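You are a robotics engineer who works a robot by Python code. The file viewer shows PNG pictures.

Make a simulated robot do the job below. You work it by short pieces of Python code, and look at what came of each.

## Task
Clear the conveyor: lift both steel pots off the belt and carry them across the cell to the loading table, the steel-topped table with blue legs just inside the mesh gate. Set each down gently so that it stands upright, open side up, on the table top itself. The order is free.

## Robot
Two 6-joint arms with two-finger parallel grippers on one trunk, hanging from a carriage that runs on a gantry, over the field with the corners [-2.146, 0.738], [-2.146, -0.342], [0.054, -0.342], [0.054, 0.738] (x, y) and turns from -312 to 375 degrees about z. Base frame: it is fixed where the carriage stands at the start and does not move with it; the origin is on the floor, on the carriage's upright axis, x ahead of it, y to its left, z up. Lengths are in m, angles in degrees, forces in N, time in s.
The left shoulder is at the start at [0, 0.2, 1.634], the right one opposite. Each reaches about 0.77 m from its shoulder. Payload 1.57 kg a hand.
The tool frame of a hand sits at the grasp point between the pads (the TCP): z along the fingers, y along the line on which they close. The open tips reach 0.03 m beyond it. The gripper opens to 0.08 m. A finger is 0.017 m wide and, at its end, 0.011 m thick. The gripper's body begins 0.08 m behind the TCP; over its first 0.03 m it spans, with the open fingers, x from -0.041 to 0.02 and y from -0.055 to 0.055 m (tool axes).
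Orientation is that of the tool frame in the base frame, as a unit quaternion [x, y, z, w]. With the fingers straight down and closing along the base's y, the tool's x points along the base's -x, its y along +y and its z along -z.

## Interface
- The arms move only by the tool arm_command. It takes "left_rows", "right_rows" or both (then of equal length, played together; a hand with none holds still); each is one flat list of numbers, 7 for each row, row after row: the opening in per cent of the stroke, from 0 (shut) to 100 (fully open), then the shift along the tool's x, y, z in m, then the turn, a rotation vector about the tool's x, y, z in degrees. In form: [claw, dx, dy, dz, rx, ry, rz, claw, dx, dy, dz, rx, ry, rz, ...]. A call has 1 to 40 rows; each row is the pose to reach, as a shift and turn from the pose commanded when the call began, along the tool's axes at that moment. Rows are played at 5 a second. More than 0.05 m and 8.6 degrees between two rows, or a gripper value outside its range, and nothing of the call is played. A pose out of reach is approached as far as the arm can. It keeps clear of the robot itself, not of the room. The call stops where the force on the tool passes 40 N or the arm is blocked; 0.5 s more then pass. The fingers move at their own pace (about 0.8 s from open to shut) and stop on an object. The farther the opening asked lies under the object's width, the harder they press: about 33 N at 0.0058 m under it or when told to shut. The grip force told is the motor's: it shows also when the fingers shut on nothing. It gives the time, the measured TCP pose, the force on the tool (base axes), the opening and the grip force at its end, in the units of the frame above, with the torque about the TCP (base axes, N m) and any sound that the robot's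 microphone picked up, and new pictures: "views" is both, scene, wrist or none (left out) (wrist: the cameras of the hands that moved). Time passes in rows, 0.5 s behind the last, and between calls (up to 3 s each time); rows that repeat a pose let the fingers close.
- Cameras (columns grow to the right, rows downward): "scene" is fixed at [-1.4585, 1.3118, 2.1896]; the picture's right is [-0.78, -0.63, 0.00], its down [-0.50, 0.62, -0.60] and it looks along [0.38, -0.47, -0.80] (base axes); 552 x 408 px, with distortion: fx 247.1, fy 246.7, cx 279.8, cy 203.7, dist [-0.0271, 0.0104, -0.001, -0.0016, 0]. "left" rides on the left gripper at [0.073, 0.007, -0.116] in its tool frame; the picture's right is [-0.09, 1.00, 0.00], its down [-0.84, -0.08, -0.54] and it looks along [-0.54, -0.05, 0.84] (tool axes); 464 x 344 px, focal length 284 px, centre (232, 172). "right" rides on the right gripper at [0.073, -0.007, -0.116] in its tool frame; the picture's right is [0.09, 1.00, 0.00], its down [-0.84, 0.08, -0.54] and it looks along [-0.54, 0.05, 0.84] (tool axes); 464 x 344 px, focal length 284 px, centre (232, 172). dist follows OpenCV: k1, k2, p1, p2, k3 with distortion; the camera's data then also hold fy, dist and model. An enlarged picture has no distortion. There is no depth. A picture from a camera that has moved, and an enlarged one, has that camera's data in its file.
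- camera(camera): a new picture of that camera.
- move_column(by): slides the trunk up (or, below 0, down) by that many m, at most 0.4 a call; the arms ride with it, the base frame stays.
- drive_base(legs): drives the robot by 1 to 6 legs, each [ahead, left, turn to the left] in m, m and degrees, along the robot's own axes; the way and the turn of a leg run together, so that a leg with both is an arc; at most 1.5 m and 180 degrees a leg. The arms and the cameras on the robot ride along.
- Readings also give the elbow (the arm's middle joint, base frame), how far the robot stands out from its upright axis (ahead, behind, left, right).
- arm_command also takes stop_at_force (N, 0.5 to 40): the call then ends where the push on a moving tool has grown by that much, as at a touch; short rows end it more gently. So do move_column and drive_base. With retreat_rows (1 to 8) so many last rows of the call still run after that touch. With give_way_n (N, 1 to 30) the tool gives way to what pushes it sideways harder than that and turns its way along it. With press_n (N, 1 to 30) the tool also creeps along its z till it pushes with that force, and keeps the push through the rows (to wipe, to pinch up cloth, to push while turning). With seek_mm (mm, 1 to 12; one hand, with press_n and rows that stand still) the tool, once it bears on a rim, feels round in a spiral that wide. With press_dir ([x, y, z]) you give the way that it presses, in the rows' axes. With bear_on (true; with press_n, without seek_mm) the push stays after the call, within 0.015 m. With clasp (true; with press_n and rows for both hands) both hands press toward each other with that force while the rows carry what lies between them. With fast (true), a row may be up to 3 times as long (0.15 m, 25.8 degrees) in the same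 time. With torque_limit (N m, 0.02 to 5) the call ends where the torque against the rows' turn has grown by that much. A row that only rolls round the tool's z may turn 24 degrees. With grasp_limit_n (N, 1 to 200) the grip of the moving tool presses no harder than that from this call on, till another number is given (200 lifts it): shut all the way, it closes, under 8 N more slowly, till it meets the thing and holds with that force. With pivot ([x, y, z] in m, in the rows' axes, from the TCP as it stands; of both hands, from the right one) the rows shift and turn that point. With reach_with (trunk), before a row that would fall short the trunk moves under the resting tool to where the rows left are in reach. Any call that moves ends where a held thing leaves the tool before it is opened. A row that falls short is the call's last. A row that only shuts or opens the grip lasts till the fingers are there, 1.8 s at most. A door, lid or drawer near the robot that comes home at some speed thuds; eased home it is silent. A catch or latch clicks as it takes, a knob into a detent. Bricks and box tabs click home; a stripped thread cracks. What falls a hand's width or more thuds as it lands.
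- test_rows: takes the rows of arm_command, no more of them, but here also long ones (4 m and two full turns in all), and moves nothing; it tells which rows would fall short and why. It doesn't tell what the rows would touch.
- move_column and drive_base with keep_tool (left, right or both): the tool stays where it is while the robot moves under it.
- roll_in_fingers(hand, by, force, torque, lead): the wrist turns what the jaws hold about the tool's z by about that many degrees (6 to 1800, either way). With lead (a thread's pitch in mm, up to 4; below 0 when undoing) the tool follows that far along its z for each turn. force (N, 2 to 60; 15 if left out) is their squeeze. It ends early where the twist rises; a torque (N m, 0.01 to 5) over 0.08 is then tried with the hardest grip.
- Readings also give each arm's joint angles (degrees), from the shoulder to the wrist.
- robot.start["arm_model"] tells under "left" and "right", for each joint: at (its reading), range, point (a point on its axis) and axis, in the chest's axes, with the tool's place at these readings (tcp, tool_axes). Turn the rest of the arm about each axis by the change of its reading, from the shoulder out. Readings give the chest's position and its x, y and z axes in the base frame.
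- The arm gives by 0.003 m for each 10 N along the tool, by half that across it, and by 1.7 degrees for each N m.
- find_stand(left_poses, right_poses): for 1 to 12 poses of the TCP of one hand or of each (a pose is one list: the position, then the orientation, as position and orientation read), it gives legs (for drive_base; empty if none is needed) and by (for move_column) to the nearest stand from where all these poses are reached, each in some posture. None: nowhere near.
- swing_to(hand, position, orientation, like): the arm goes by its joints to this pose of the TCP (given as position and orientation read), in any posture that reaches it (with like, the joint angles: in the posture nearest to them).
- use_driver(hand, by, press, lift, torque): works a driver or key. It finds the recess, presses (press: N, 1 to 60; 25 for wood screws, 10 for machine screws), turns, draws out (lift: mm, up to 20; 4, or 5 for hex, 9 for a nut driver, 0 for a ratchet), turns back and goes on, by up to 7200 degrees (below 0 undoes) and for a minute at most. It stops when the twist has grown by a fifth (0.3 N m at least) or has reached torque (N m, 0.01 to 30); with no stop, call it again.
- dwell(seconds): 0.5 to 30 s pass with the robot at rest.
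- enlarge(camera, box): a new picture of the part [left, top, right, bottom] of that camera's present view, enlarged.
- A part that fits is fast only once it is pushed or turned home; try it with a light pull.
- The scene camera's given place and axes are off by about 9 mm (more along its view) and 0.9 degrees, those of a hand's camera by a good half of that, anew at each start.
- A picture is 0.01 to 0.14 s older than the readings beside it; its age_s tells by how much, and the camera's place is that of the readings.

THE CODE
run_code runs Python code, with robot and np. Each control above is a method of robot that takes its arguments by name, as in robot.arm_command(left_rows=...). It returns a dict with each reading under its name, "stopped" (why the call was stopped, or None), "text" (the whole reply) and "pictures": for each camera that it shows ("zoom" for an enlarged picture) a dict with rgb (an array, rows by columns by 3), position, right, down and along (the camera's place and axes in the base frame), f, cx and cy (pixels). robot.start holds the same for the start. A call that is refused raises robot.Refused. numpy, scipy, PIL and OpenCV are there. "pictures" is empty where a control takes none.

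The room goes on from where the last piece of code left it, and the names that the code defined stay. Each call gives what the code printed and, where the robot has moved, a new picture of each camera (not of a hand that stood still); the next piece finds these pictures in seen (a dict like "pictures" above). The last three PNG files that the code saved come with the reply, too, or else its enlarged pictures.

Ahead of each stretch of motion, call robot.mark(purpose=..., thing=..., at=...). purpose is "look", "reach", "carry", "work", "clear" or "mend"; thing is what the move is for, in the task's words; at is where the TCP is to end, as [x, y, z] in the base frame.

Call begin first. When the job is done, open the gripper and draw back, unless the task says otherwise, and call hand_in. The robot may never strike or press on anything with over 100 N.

Request:
begin()

```text
The code runs in /workdir/runs/start0.
time: 0.0
left_position: [0.2292, 0.1994, 0.9997]
left_orientation: [0.0, 0.969, 0.0, 0.248]
left_force: [-0.3, -0.4, -0.6]
left_ft_torque: [-0.03, 0.01, 0.0]
left_width: 0.08
left_gripper_force: 0.0
left_joint angles: [0.0, -19.6, 0.0, 81.5, 0.0, -33.2, 0.0]
left_elbow: [-0.072, 0.2018, 1.3361]
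right_position: [0.3529, -0.1845, 0.9996]
right_orientation: [0.0, 1.0, -0.001, 0.0]
right_force: [-0.6, 0.1, 0.3]
right_ft_torque: [-0.02, -0.02, 0.01]
right_width: 0.08
right_gripper_force: 0.0
right_joint angles: [-2.4, 29.6, 0.0, 25.4, 0.0, -55.0, 2.4]
right_elbow: [0.1799, -0.1905, 1.3878]
trunk travel left (down, up): [-0.634, 0.002]
robot x, y, heading: [0.0004, -0.0021, 0.1]
stands out: [0.393, 0.131, 0.263, 0.265]
chest position: [0.0003, -0.0001, 1.6339]
chest axes: [[1.0, 0.0, 0.0], [0.0, 1.0, 0.0], [0.0, 0.0, 1.0]]
at 0 s; pictures: scene, right, left
```

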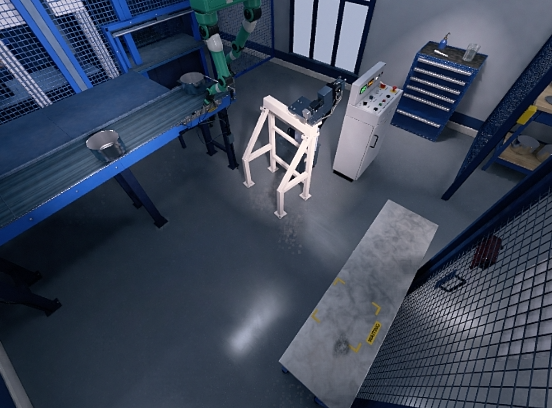

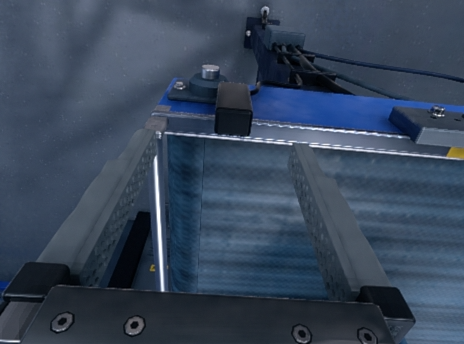

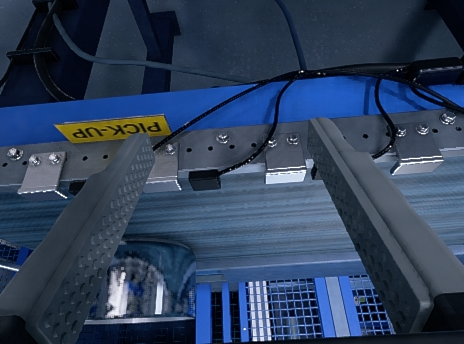

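```python
import numpy as np, cv2
from PIL import Image
print(robot.start.keys())
for k,v in robot.start['pictures'].items():
    print(k,{a:b for a,b in v.items() if a!='rgb'})
print(robot.start['arm_model'])
r1=robot.enlarge(camera='scene',box=[60,110,160,184])
r2=robot.enlarge(camera='scene',box=[150,50,260,132])
r3=robot.enlarge(camera='scene',box=[240,180,550,408])
for r in (r1,r2,r3):
    print(r['text']); print({a:b for a,b in r['pictures']['zoom'].items() if a!='rgb'}, r['pictures']['zoom']['rgb'].shape)
```

```text
dict_keys(['stopped', 'text', 'time', 'left_position', 'left_orientation', 'left_force', 'left_ft_torque', 'left_width', 'left_gripper_force', 'left_joint angles', 'left_elbow', 'right_position', 'right_orientation', 'right_force', 'right_ft_torque', 'right_width', 'right_gripper_force', 'right_joint angles', 'right_elbow', 'trunk travel left (down, up)', 'robot x, y, heading', 'stands out', 'chest position', 'chest axes', 'pictures', 'arm_model'])
scene {'position': array([-1.4585,  1.3118,  2.1896]), 'right': array([-0.7784, -0.6278,  0.    ]), 'down': array([-0.5031,  0.6238, -0.5981]), 'along': array([ 0.3755, -0.4655, -0.8014]), 'f': 247.1, 'cx': 279.8, 'cy': 203.7, 'fy': 246.7, 'dist': array([-0.0271,  0.0104, -0.001 , -0.0016,  0.    ]), 'model': 'radial', 'age_s': 0.089}
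right {'position': array([ 0.2788, -0.1912,  1.1179]), 'right': array([-0.0929,  0.9956, -0.0017]), 'down': array([0.8368, 0.0789, 0.5417]), 'along': array([ 0.5395,  0.049 , -0.8406]), 'f': 284.4, 'cx': 232.0, 'cy': 172.0, 'age_s': 0.111}
left {'position': array([0.1085, 0.2069, 1.0668]), 'right': array([0.0804, 0.9957, 0.0457]), 'down': array([ 0.4752, -0.0787,  0.8764]), 'along': array([ 0.8762, -0.0487, -0.4794]), 'f': 284.4, 'cx': 232.0, 'cy': 172.0, 'age_s': 0.106}
{'left': {'at': [-0.02, -19.62, 0.0, 81.46, 0.01, -33.19, -0.01], 'range': [[-107.0, 107.0], [-66.0, 124.0], [0.0, 0.0], [2.0, 147.0], [-164.0, 164.0], [-55.0, 115.0], [-172.0, 172.0]], 'point': [[0.0, 0.1996, 0.0952], [0.0, 0.1996, 0.0], [-0.0305, 0.1996, -0.0856], [-0.0702, 0.1996, -0.2965], [-0.0196, 0.1996, -0.3615], [0.1213, 0.1995, -0.4369], [0.1549, 0.1995, -0.4984]], 'axis': [[0.0, 0.0, 1.0], [-0.0004, -1.0, 0.0], [0.0, 0.0, 0.0], [-0.0004, -1.0, 0.0], [-0.8817, 0.0003, 0.4719], [-0.0002, -1.0, 0.0002], [-0.4795, 0.0003, 0.8775]], 'slides': [False, False, False, False, False, False, False], 'tcp': [0.2292, 0.1995, -0.6344], 'tool_axes': [[-0.8775, 0.0003, -0.4795], [0.0004, 1.0, -0.0001], [0.4795, -0.0003, -0.8775]]}, 'right': {'at': [-2.4, 29.56, 0.0, 25.44, 0.0, -55.0, 2.4], 'range': [[-107.0, 107.0], [-66.0, 124.0], [0.0, 0.0], [2.0, 147.0], [-164.0, 164.0], [-55.0, 115.0], [-172.0, 172.0]], 'point': [[0.0, -0.1996, 0.0952], [0.0, -0.1996, 0.0], [0.0448, -0.1977, -0.079], [0.1784, -0.1921, -0.247], [0.2208, -0.1903, -0.3175], [0.3516, -0.1848, -0.4092], [0.3516, -0.1848, -0.4792]], 'axis': [[0.0, 0.0, -1.0], [0.0419, -0.9991, 0.0], [0.0, 0.0, 0.0], [0.0419, -0.9991, 0.0], [0.8184, 0.0343, -0.5736], [0.0419, -0.9991, 0.0001], [0.0, -0.0001, -1.0]], 'slides': [False, False, False, False, False,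 False, False], 'tcp': [0.3516, -0.1849, -0.6342], 'tool_axes': [[-1.0, 0.0, 0.0], [0.0, 1.0, -0.0001], [0.0, -0.0001, -1.0]]}}
5.41 times; it has an f, cx and cy of its own
{'position': array([-1.4585,  1.3118,  2.1896]), 'right': array([-0.7784, -0.6278,  0.    ]), 'down': array([-0.5031,  0.6238, -0.5981]), 'along': array([ 0.3755, -0.4655, -0.8014]), 'f': 1336.5, 'cx': 1201.9, 'cy': 515.3, 'age_s': 0.089} (411, 552, 3)
4.92 times; it has an f, cx and cy of its own
{'position': array([-1.4585,  1.3118,  2.1896]), 'right': array([-0.7784, -0.6278,  0.    ]), 'down': array([-0.5031,  0.6238, -0.5981]), 'along': array([ 0.3755, -0.4655, -0.8014]), 'f': 1215.4, 'cx': 646.6, 'cy': 764.5, 'age_s': 0.089} (411, 552, 3)
1.74 times; it has an f, cx and cy of its own
{'position': array([-1.4585,  1.3118,  2.1896]), 'right': array([-0.7784, -0.6278,  0.    ]), 'down': array([-0.5031,  0.6238, -0.5981]), 'along': array([ 0.3755, -0.4655, -0.8014]), 'f': 430.4, 'cx': 69.8, 'cy': 44.2, 'age_s': 0.089} (411, 552, 3)
at 0 s; pictures: 002_zoom.png, 003_zoom.png, 004_zoom.png
```

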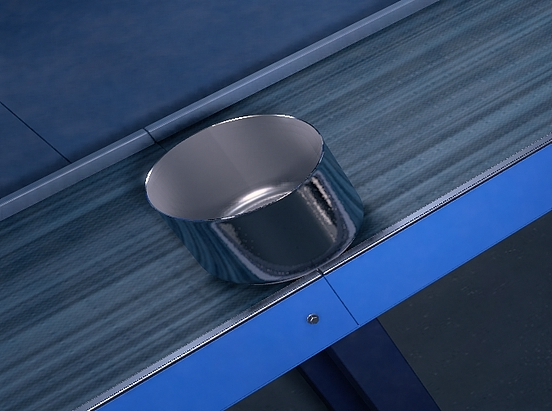

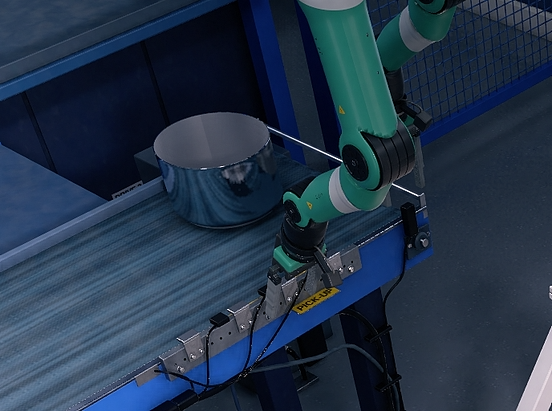

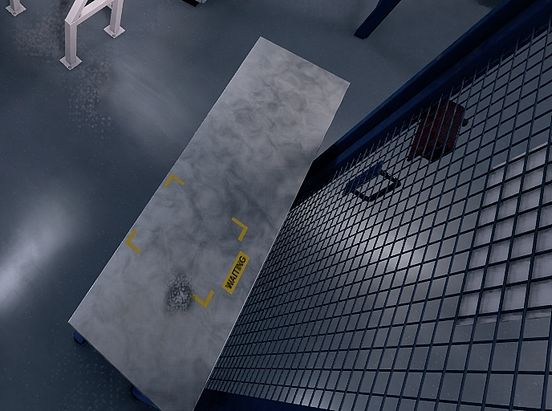

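```python
Z={'pot1':r1['pictures']['zoom'],'potarea':r2['pictures']['zoom'],'table':r3['pictures']['zoom']}
def save(p,name,s=2):
    im=Image.fromarray(p['rgb'].astype(np.uint8)); im=im.resize((im.width*s,im.height*s),Image.LANCZOS); im.save(name)
S0=robot.start['pictures']
save(S0['scene'],'s.png',3); save(S0['left'],'l.png',3); save(S0['right'],'r.png',3)
```

```text
at 0 s; pictures: s.png, l.png, r.png
```

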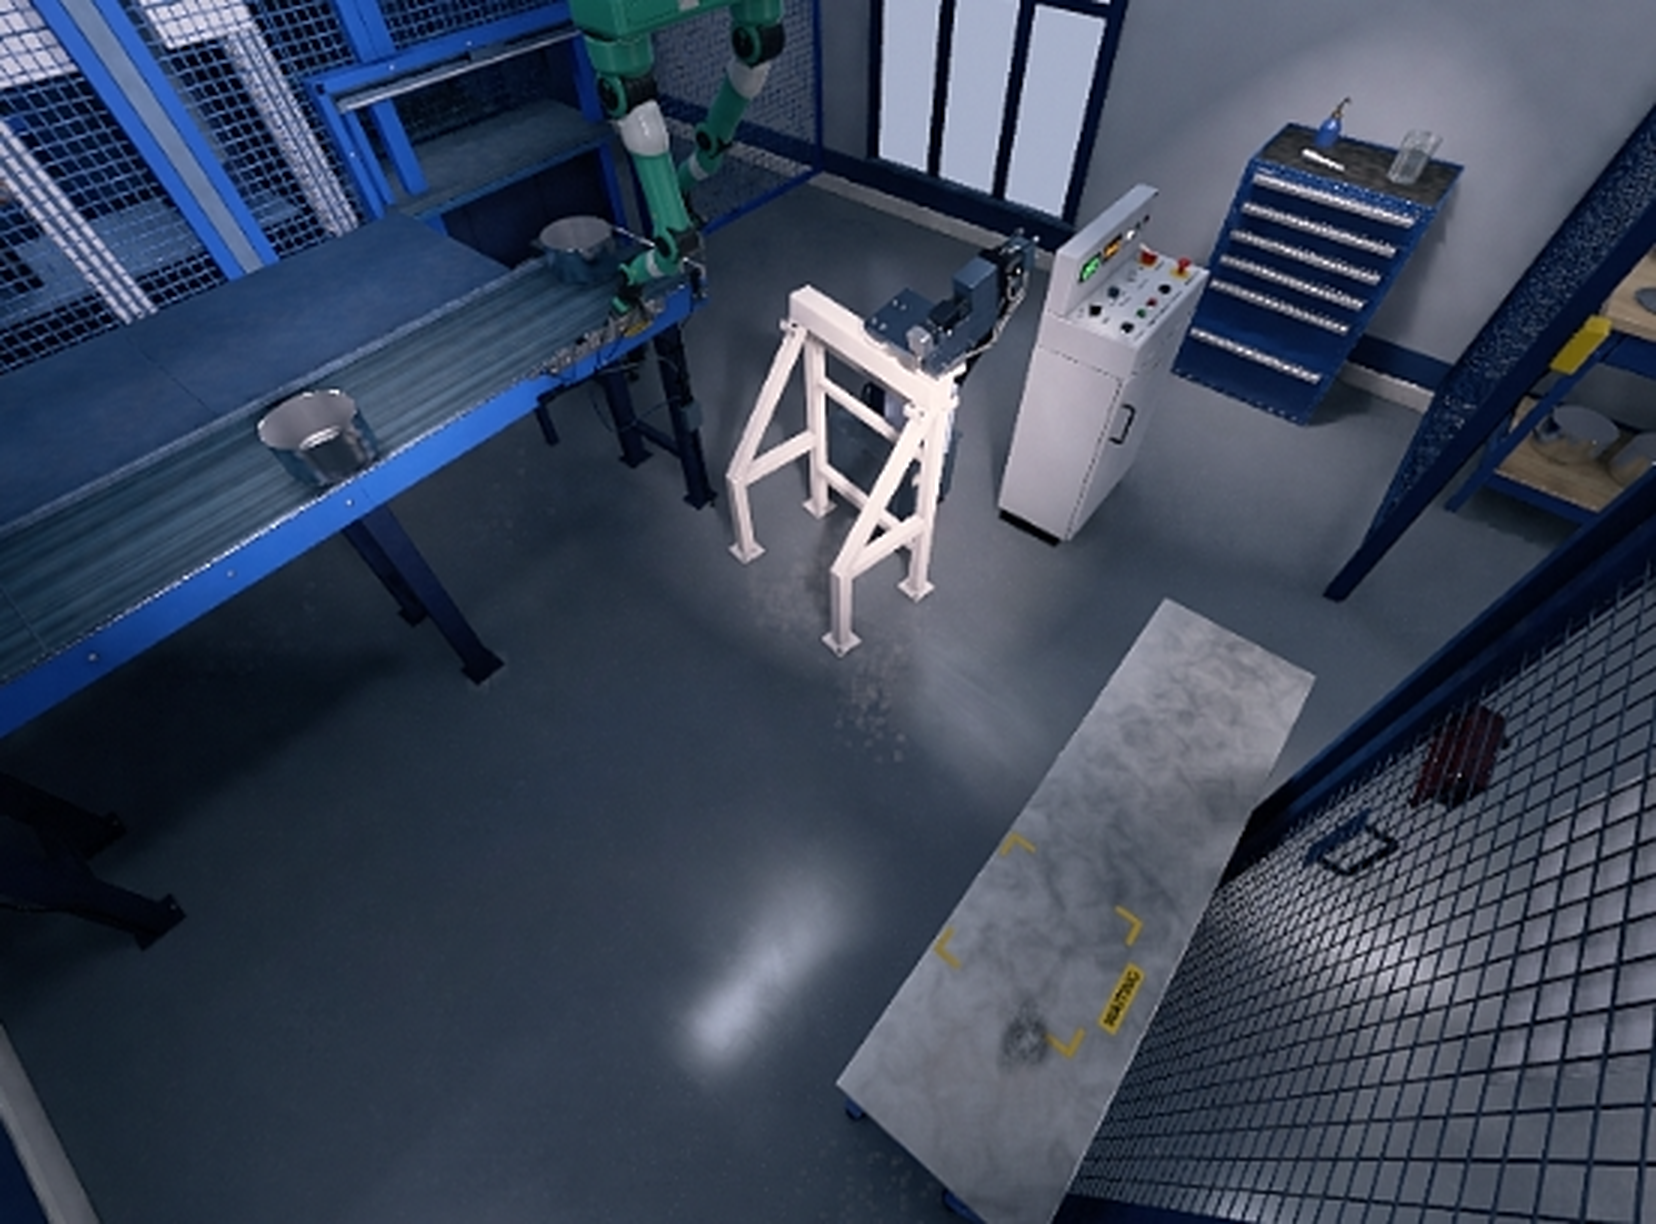

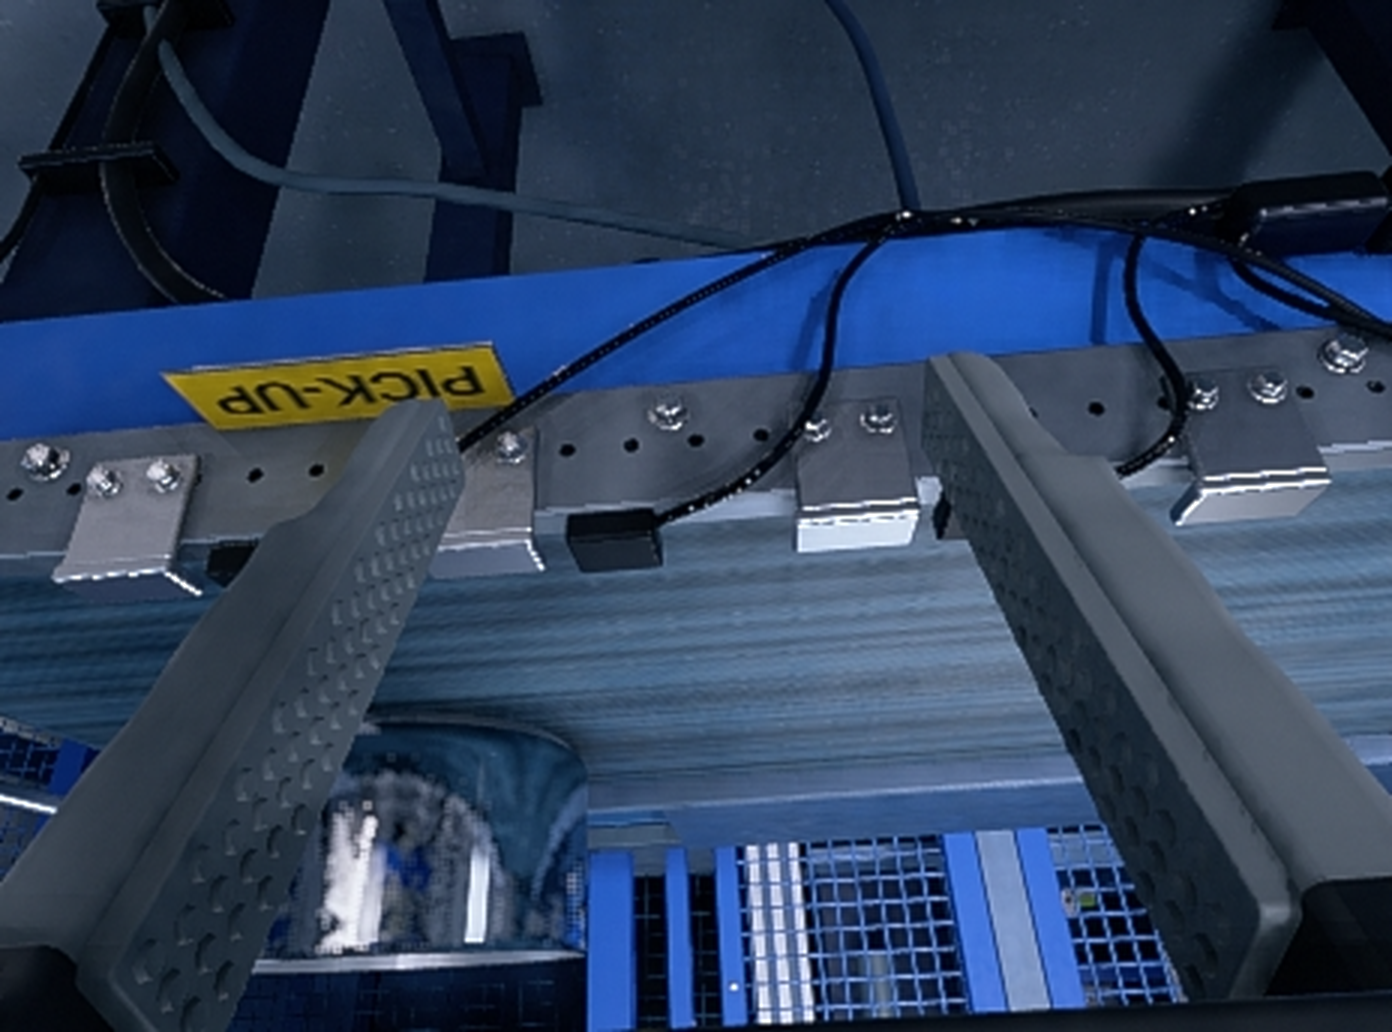

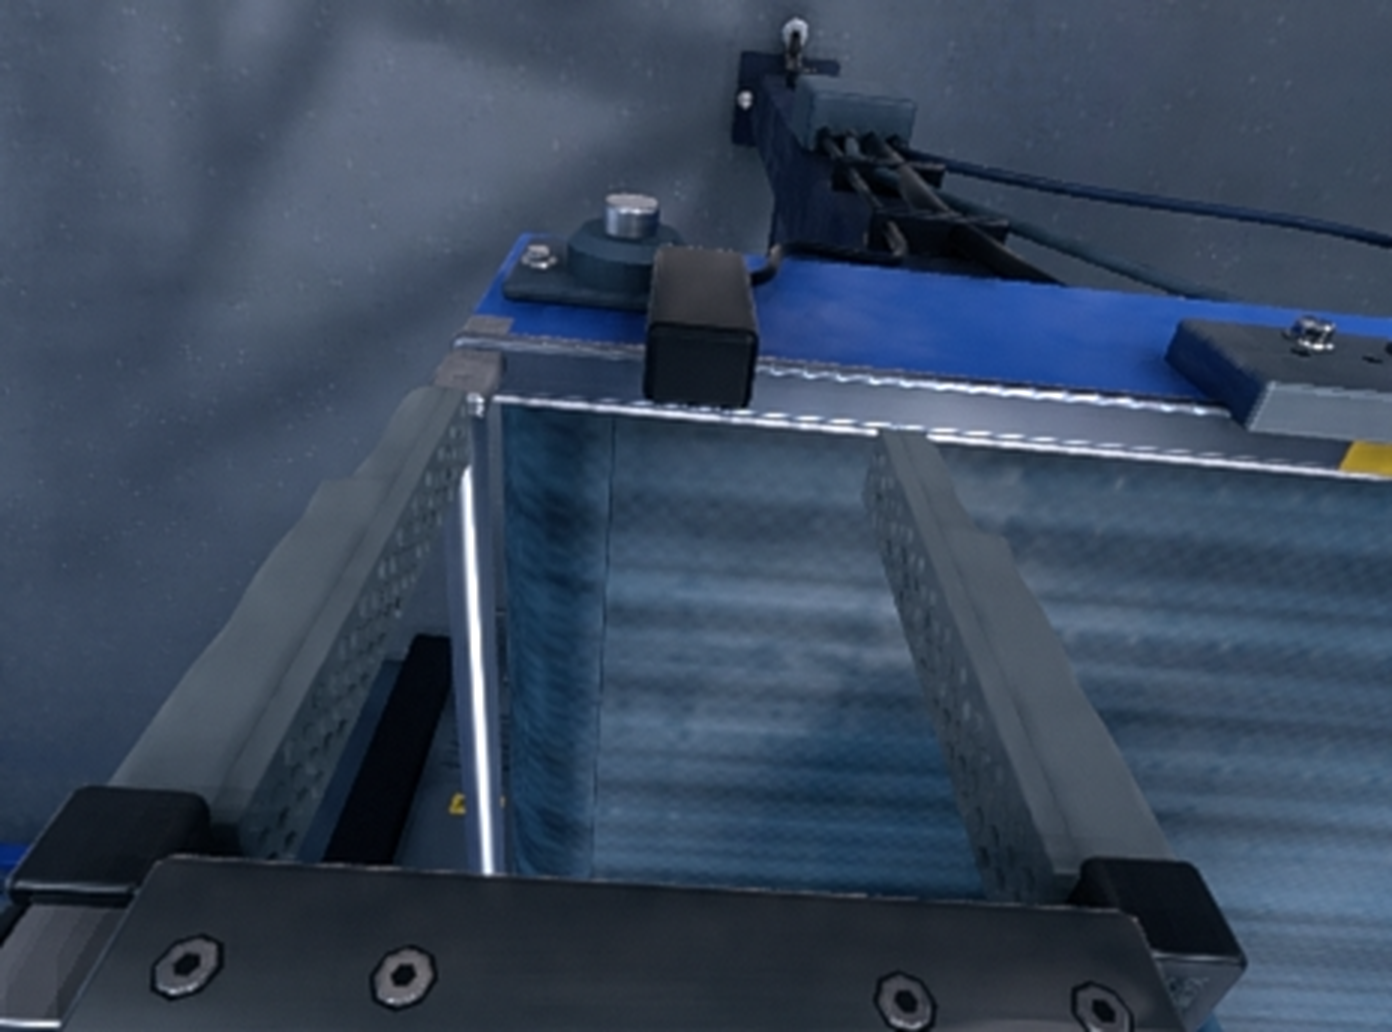

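```python
def ray(p,u,v):
    if 'dist' in p:
        K=np.array([[p['f'],0,p['cx']],[0,p.get('fy',p['f']),p['cy']],[0,0,1]])
        x,y=cv2.undistortPoints(np.array([[[u,v]]],float),K,np.array(p['dist']))[0,0]
    else:
        x,y=(u-p['cx'])/p['f'],(v-p['cy'])/p['f']
    d=p['right']*x+p['down']*y+p['along']
    return np.array(p['position']),d/np.linalg.norm(d)
def onz(p,u,v,z):
    o,d=ray(p,u,v); return o+d*(z-o[2])/d[2]
def proj(p,X):
    X=np.atleast_2d(X)-p['position']
    c=np.stack([X@p['right'],X@p['down'],X@p['along']],1)
    if 'dist' in p:
        K=np.array([[p['f'],0,p['cx']],[0,p.get('fy',p['f']),p['cy']],[0,0,1]])
        return cv2.projectPoints(c,np.zeros(3),np.zeros(3),K,np.array(p['dist']))[0][:,0]
    return np.stack([p['cx']+p['f']*c[:,0]/c[:,2],p['cy']+p['f']*c[:,1]/c[:,2]],1)
def tri(*rays):
    A=np.zeros((3,3));b=np.zeros(3)
    for o,d in rays:
        M=np.eye(3)-np.outer(d,d);A+=M;b+=M@o
    X=np.linalg.solve(A,b)
    return X,[float(np.linalg.norm(np.cross(X-o,d))) for o,d in rays]
z=robot.enlarge(camera='scene',box=[172,62,240,126]); Z['a']=z['pictures']['zoom']; save(Z['a'],'a.png',3)
z=robot.enlarge(camera='scene',box=[76,120,136,168]); Z['b']=z['pictures']['zoom']; save(Z['b'],'b.png',3)
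z=robot.enlarge(camera='left',box=[60,210,240,344]); Z['c']=z['pictures']['zoom']; save(Z['c'],'c.png',3)
for k in 'abc': print({a:b for a,b in Z[k].items() if a!='rgb'}, Z[k]['rgb'].shape)
```

```text
{'position': array([-1.4585,  1.3118,  2.1896]), 'right': array([-0.7784, -0.6278,  0.    ]), 'down': array([-0.5031,  0.6238, -0.5981]), 'along': array([ 0.3755, -0.4655, -0.8014]), 'f': 1560.3, 'cx': 744.2, 'cy': 903.0, 'age_s': 0.089} (411, 552, 3)
{'position': array([-1.4585,  1.3118,  2.1896]), 'right': array([-0.7784, -0.6278,  0.    ]), 'down': array([-0.5031,  0.6238, -0.5981]), 'along': array([ 0.3755, -0.4655, -0.8014]), 'f': 2085.6, 'cx': 1754.5, 'cy': 713.9, 'age_s': 0.089} (411, 552, 3)
{'position': array([0.1085, 0.2069, 1.0668]), 'right': array([0.0804, 0.9957, 0.0457]), 'down': array([ 0.4752, -0.0787,  0.8764]), 'along': array([ 0.8762, -0.0487, -0.4794]), 'f': 730.1, 'cx': 442.5, 'cy': -97.6, 'age_s': 0.106} (344, 464, 3)
at 0 s; pictures: a.png, b.png, c.png
```

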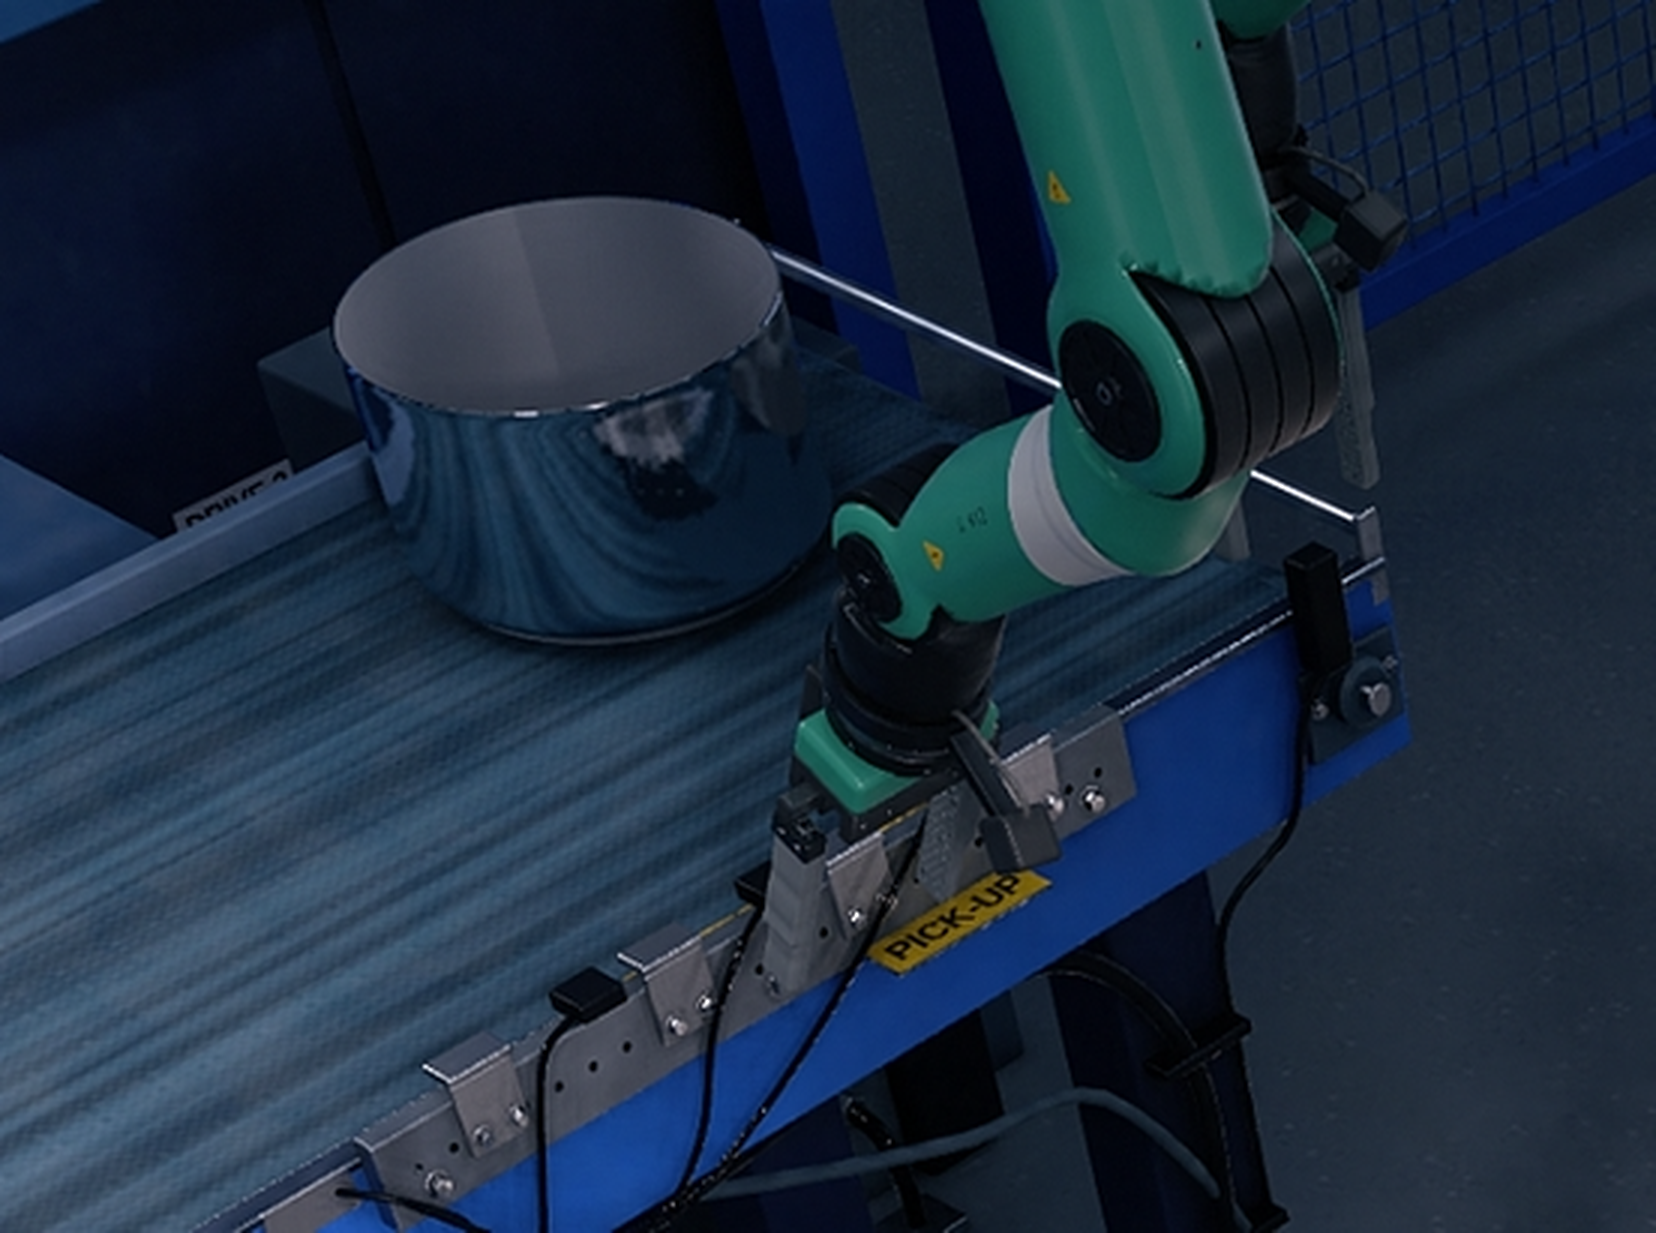

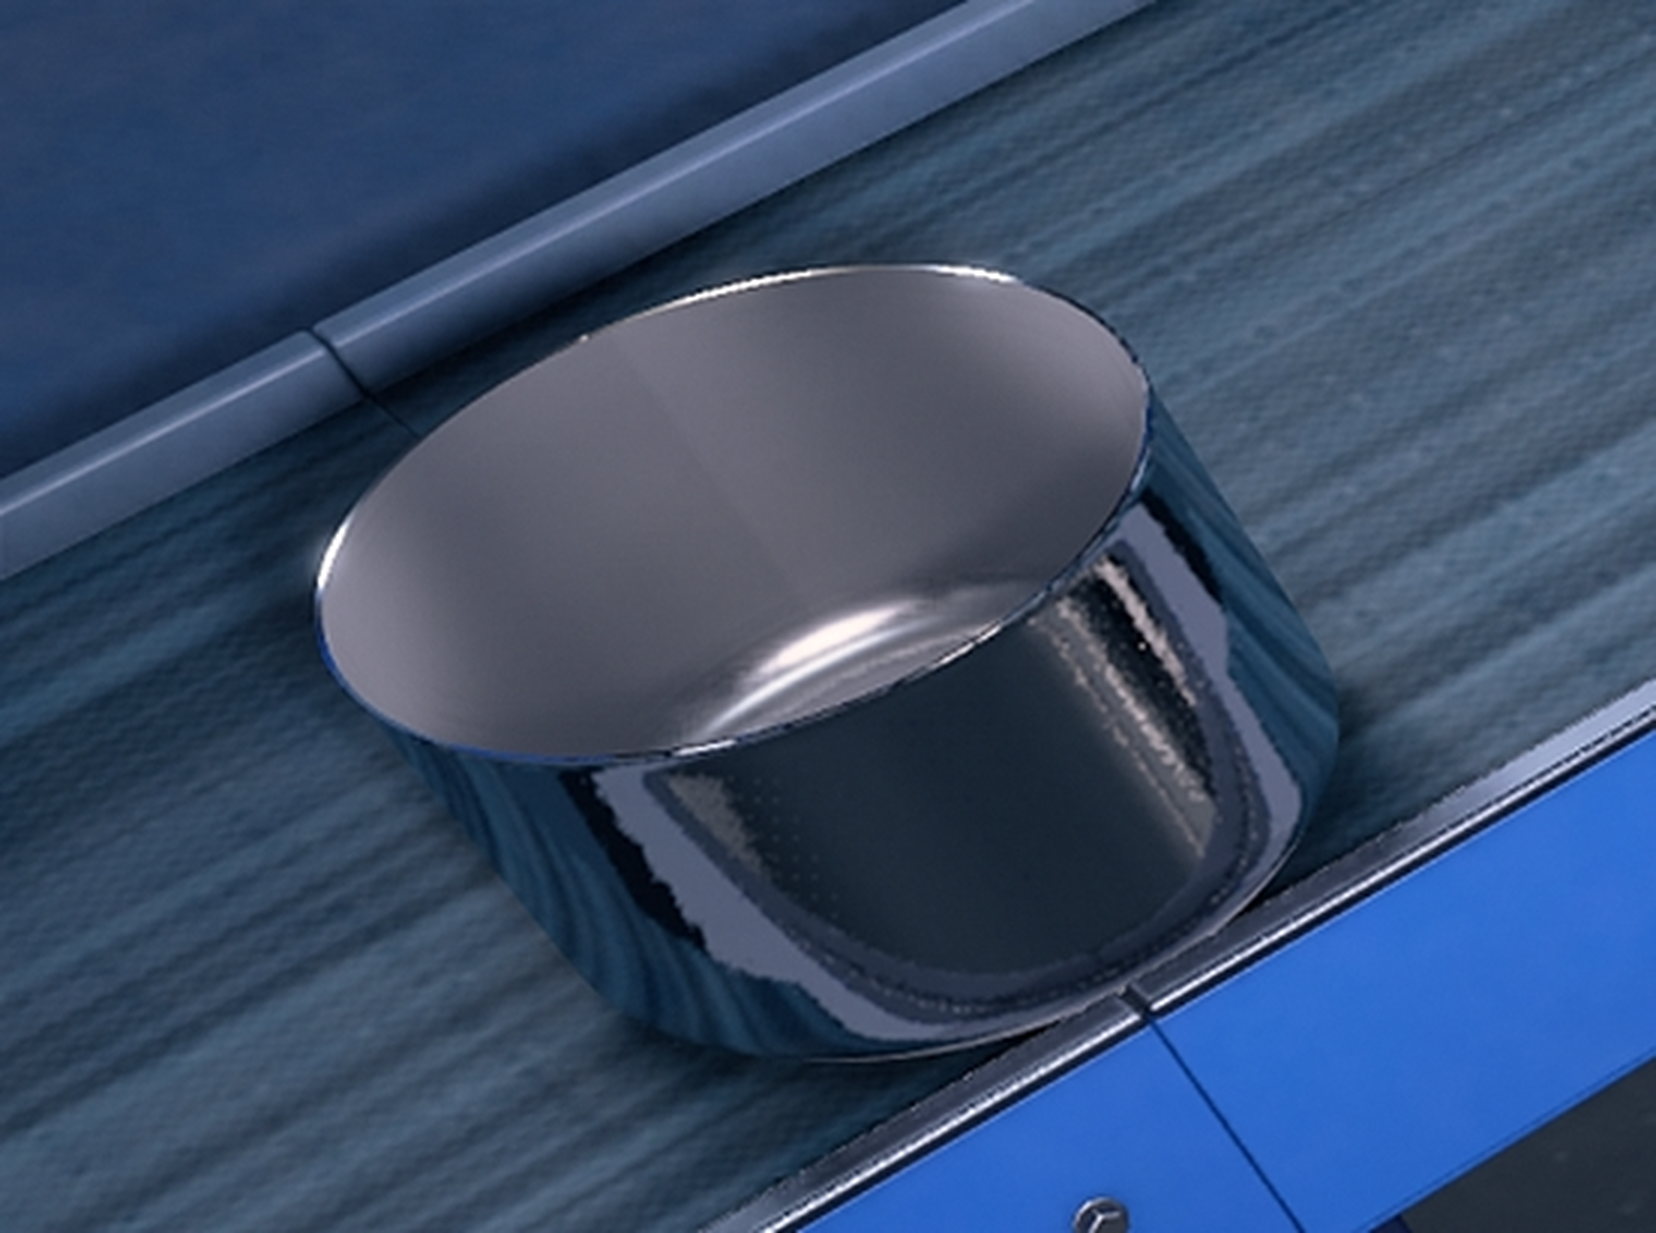

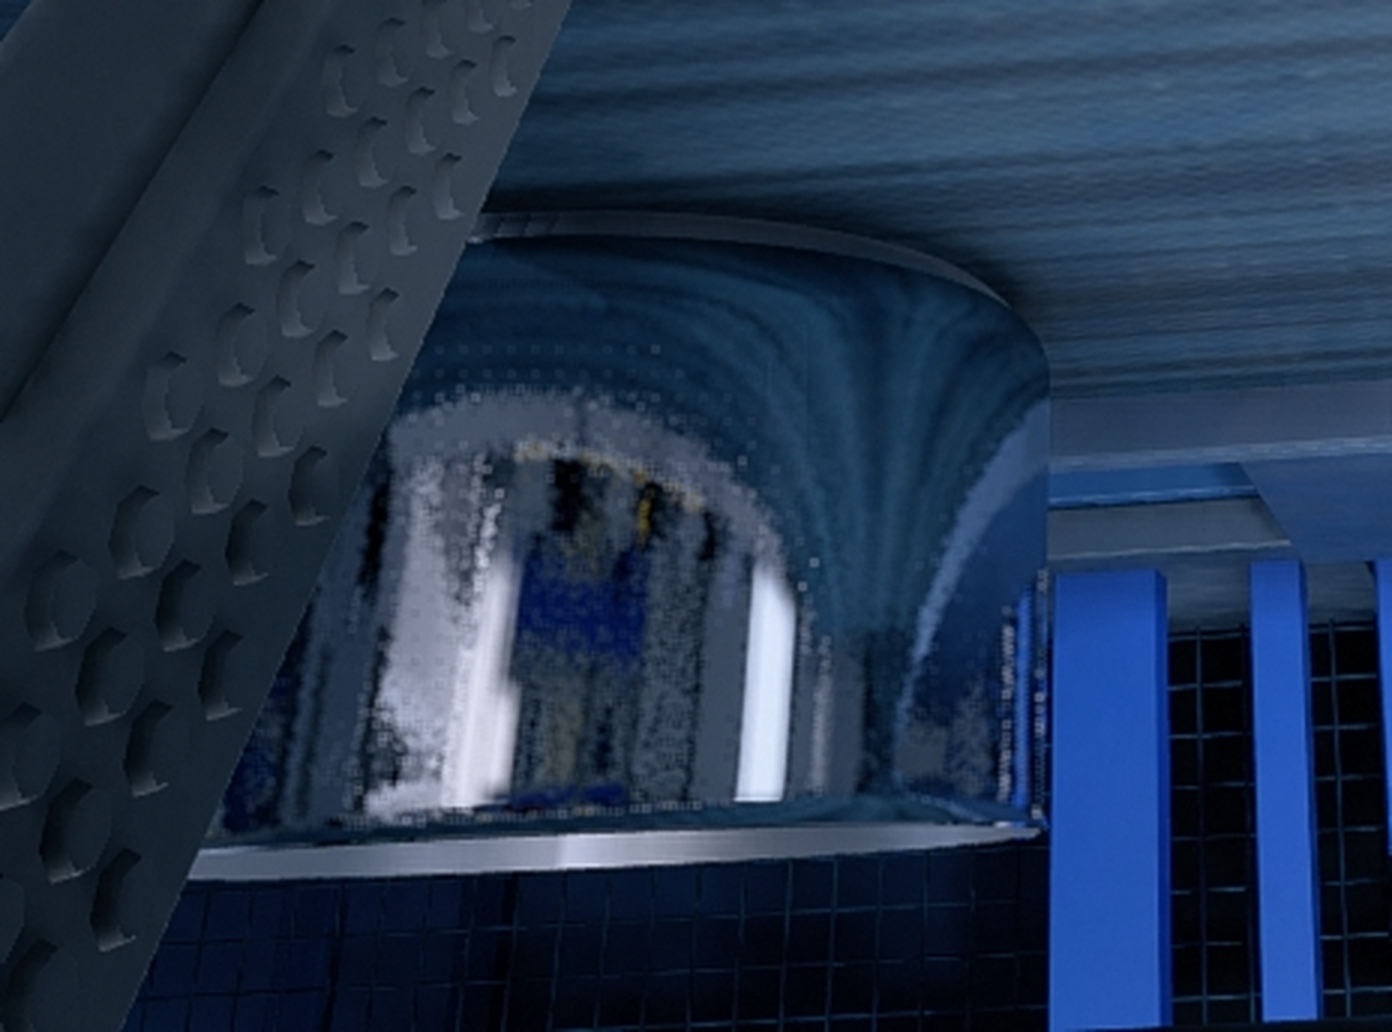

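```python
def R3(p,u,v,s=3): return ray(p,u/s,v/s)
L0,R0=S0['left'],S0['right']
pairs=[('sign bl',(897,973),L0,(493,343)),('sign br',(1051,880),L0,(163,374)),('bolt r',(1093,800),L0,(45,460)),('bolt l',(440,1184),L0,(1343,353)),
('sensor top',(1310,556),R0,(700,365)),('shaft',(1378,695),R0,(632,200)),('bolt r/R',(1093,800),R0,(1313,328)),('post top',(1366,515),R0,(468,370))]
for n,a,p,b in pairs:
    print(n,*tri(R3(Z['a'],*a),R3(p,*b)))
print('bolt L/R',tri(R3(L0,45,460),R3(R0,1313,328)))
from scipy.optimize import least_squares
def fitc(P):
    P=np.array(P)[:,:2]
    f=lambda x: np.linalg.norm(P-x[:2],axis=1)-x[2]
    s=least_squares(f,[*P.mean(0),0.1]); return s.x,np.abs(s.fun).max()
rimA=[(333,325),(360,272),(430,230),(520,204),(610,197),(700,210),(760,240),(783,285),(750,340),(690,379),(600,407),(525,414),(440,408),(370,383)]
rimB=[(316,600),(345,520),(430,432),(585,338),(750,282),(900,265),(1020,282),(1110,330),(1150,410),(1125,505),(1050,592),(950,657),(830,712),(700,750),(560,764),(430,745),(350,690)]
for z in (1.0,1.02,1.04,1.06,1.08):
    print(z,fitc([onz(Z['a'],u/3,v/3,z) for u,v in rimA]),fitc([onz(Z['b'],u/3,v/3,z) for u,v in rimB]))
# pot A rim from left camera
for u,v in [(200,880),(570,868),(1040,830),(1048,360),(680,212)]:
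    o,d=R3(Z['c'],u,v); print(d, d[2]/np.hypot(*d[:2]), np.degrees(np.arctan2(d[1],d[0])))
```

```text
sign bl [0.34338317 0.1230372  0.85914545] [0.0011116260407004156, 0.0011116260407004377]
sign br [0.26886552 0.06976035 0.92000061] [0.007485603910105657, 0.007485603910105601]
bolt r [0.26305377 0.04602507 0.94875792] [0.004261079369097203, 0.004261079369096957]
bolt l [0.33033337 0.39846256 0.90021429] [0.004972610954362222, 0.004972610954362616]
sensor top [ 0.35315448 -0.18442265  0.93677701] [0.0014608125088764598, 0.0014608125088762876]
shaft [ 0.33827429 -0.20459287  0.85762181] [0.0004711530787179428, 0.0004711530787177473]
bolt r/R [ 0.34527015 -0.01338259  0.88719277] [0.0029989775379451796, 0.0029989775379451818]
post top [ 0.36302292 -0.23644212  0.93268047] [0.0007984976474901362, 0.0007984976474902841]
bolt L/R (array([ 0.33979292, -0.02564669,  0.90226346]), [0.00390644129949776, 0.003906441299497757])
1.0 (array([ 0.73940059, -0.04079343,  0.11333505]), np.float64(0.001139211877793006)) (array([0.51462526, 0.9895673 , 0.11311135]), np.float64(0.0010343503639955454))
1.02 (array([ 0.70244866, -0.01805312,  0.11142961]), np.float64(0.0011200590214943268)) (array([0.48145234, 0.99498479, 0.11120968]), np.float64(0.001016960479366072))
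1.04 (array([0.66549674, 0.00468718, 0.10952418]), np.float64(0.0011009061843388346)) (array([0.44827942, 1.00040229, 0.10930801]), np.float64(0.000999570594245866))
1.06 (array([0.62854481, 0.02742749, 0.10761875]), np.float64(0.0010817533283756786)) (array([0.4151065 , 1.00581979, 0.10740634]), np.float64(0.0009821807090219098))
1.08 (array([0.59159288, 0.0501678 , 0.10571332]), np.float64(0.0010626004725415306)) (array([0.38193358, 1.01123728, 0.10550467]), np.float64(0.0009647908240574682))
[ 0.87443317 -0.48439312 -0.02701753] -0.027027392831554097 -28.984304149371155
[ 0.92970847 -0.36737935 -0.02597268] -0.025981439937769597 -21.561723031483
[ 0.98043732 -0.19422295 -0.03193898] -0.03195528673656173 -11.205124921902309
[ 0.9584728  -0.18950789 -0.21311181] -0.21812256103971325 -11.18418968133238
[ 0.90077422 -0.33821788 -0.27242332] -0.2831320858926903 -20.579883900807573
at 0 s; pictures: none, as the robot has not moved
```

```python
from scipy.spatial.transform import Rotation as Rot
st=robot.start
def pose(s,h): return np.array(s[h+'_position']),Rot.from_quat(s[h+'_orientation'])
pts=[]
for h in ('left','right'):
    p,R=pose(st,h)
    for sy in (-1,1):
        X=p+R.apply([0,sy*0.0455,0.03]); print(h,sy,X,proj(Z['a'],X)*3)
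z=robot.enlarge(camera='scene',box=[270,270,400,408]); Z['t1']=z['pictures']['zoom']; save(Z['t1'],'t1.png',3)
z=robot.enlarge(camera='scene',box=[230,50,420,230]); Z['t2']=z['pictures']['zoom']; save(Z['t2'],'t2.png',3)
sc=S0['scene']
for zt in (0.6,0.7,0.8,0.9):
    print(zt,[np.round(onz(sc,u/3,v/3,zt)[:2],3).tolist() for u,v in [(1166,598),(1315,676),(837,1083),(1055,1220),(1018,835),(937,948),(1070,1057),(1142,925)]])
print('stand feet',[np.round(onz(sc,u/3,v/3,0)[:2],3).tolist() for u,v in [(745,552),(842,643),(917,590),(820,508)]])
print('cabinet',[np.round(onz(sc,u/3,v/3,0)[:2],3).tolist() for u,v in [(1000,515),(1060,545)]], 'post',onz(sc,1335/3,597/3,0))
```

```text
left -1 [0.24361202 0.1539     0.97338852] [[932.37273283 858.19280139]]
left 1 [0.24361202 0.2449     0.97338852] [[779.56356642 946.94795002]]
right -1 [ 0.3529     -0.23005991  0.96969106] [[1361.63431773  455.79303368]]
right 1 [ 0.3529     -0.13906009  0.96950906] [[1231.26918577  529.12401775]]
0.6 [[-1.38, -0.206], [-1.785, -0.209], [-1.387, 1.229], [-1.797, 1.154], [-1.404, 0.62], [-1.398, 0.923], [-1.7, 0.926], [-1.702, 0.625]]
0.7 [[-1.385, -0.11], [-1.764, -0.114], [-1.392, 1.235], [-1.776, 1.164], [-1.407, 0.664], [-1.401, 0.948], [-1.685, 0.951], [-1.686, 0.668]]
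0.8 [[-1.39, -0.015], [-1.744, -0.018], [-1.396, 1.24], [-1.755, 1.174], [-1.411, 0.707], [-1.405, 0.972], [-1.67, 0.975], [-1.671, 0.711]]
0.9 [[-1.395, 0.081], [-1.723, 0.078], [-1.401, 1.245], [-1.733, 1.184], [-1.414, 0.751], [-1.409, 0.997], [-1.655, 0.999], [-1.656, 0.754]]
stand feet [[0.037, 0.047], [-0.529, 0.145], [-0.598, -0.221], [-0.038, -0.323]]
cabinet [[-0.636, -0.755], [-0.908, -0.764]] post [-1.85350149 -1.18970478  0.        ]
at 0 s; pictures: t1.png, t2.png
```

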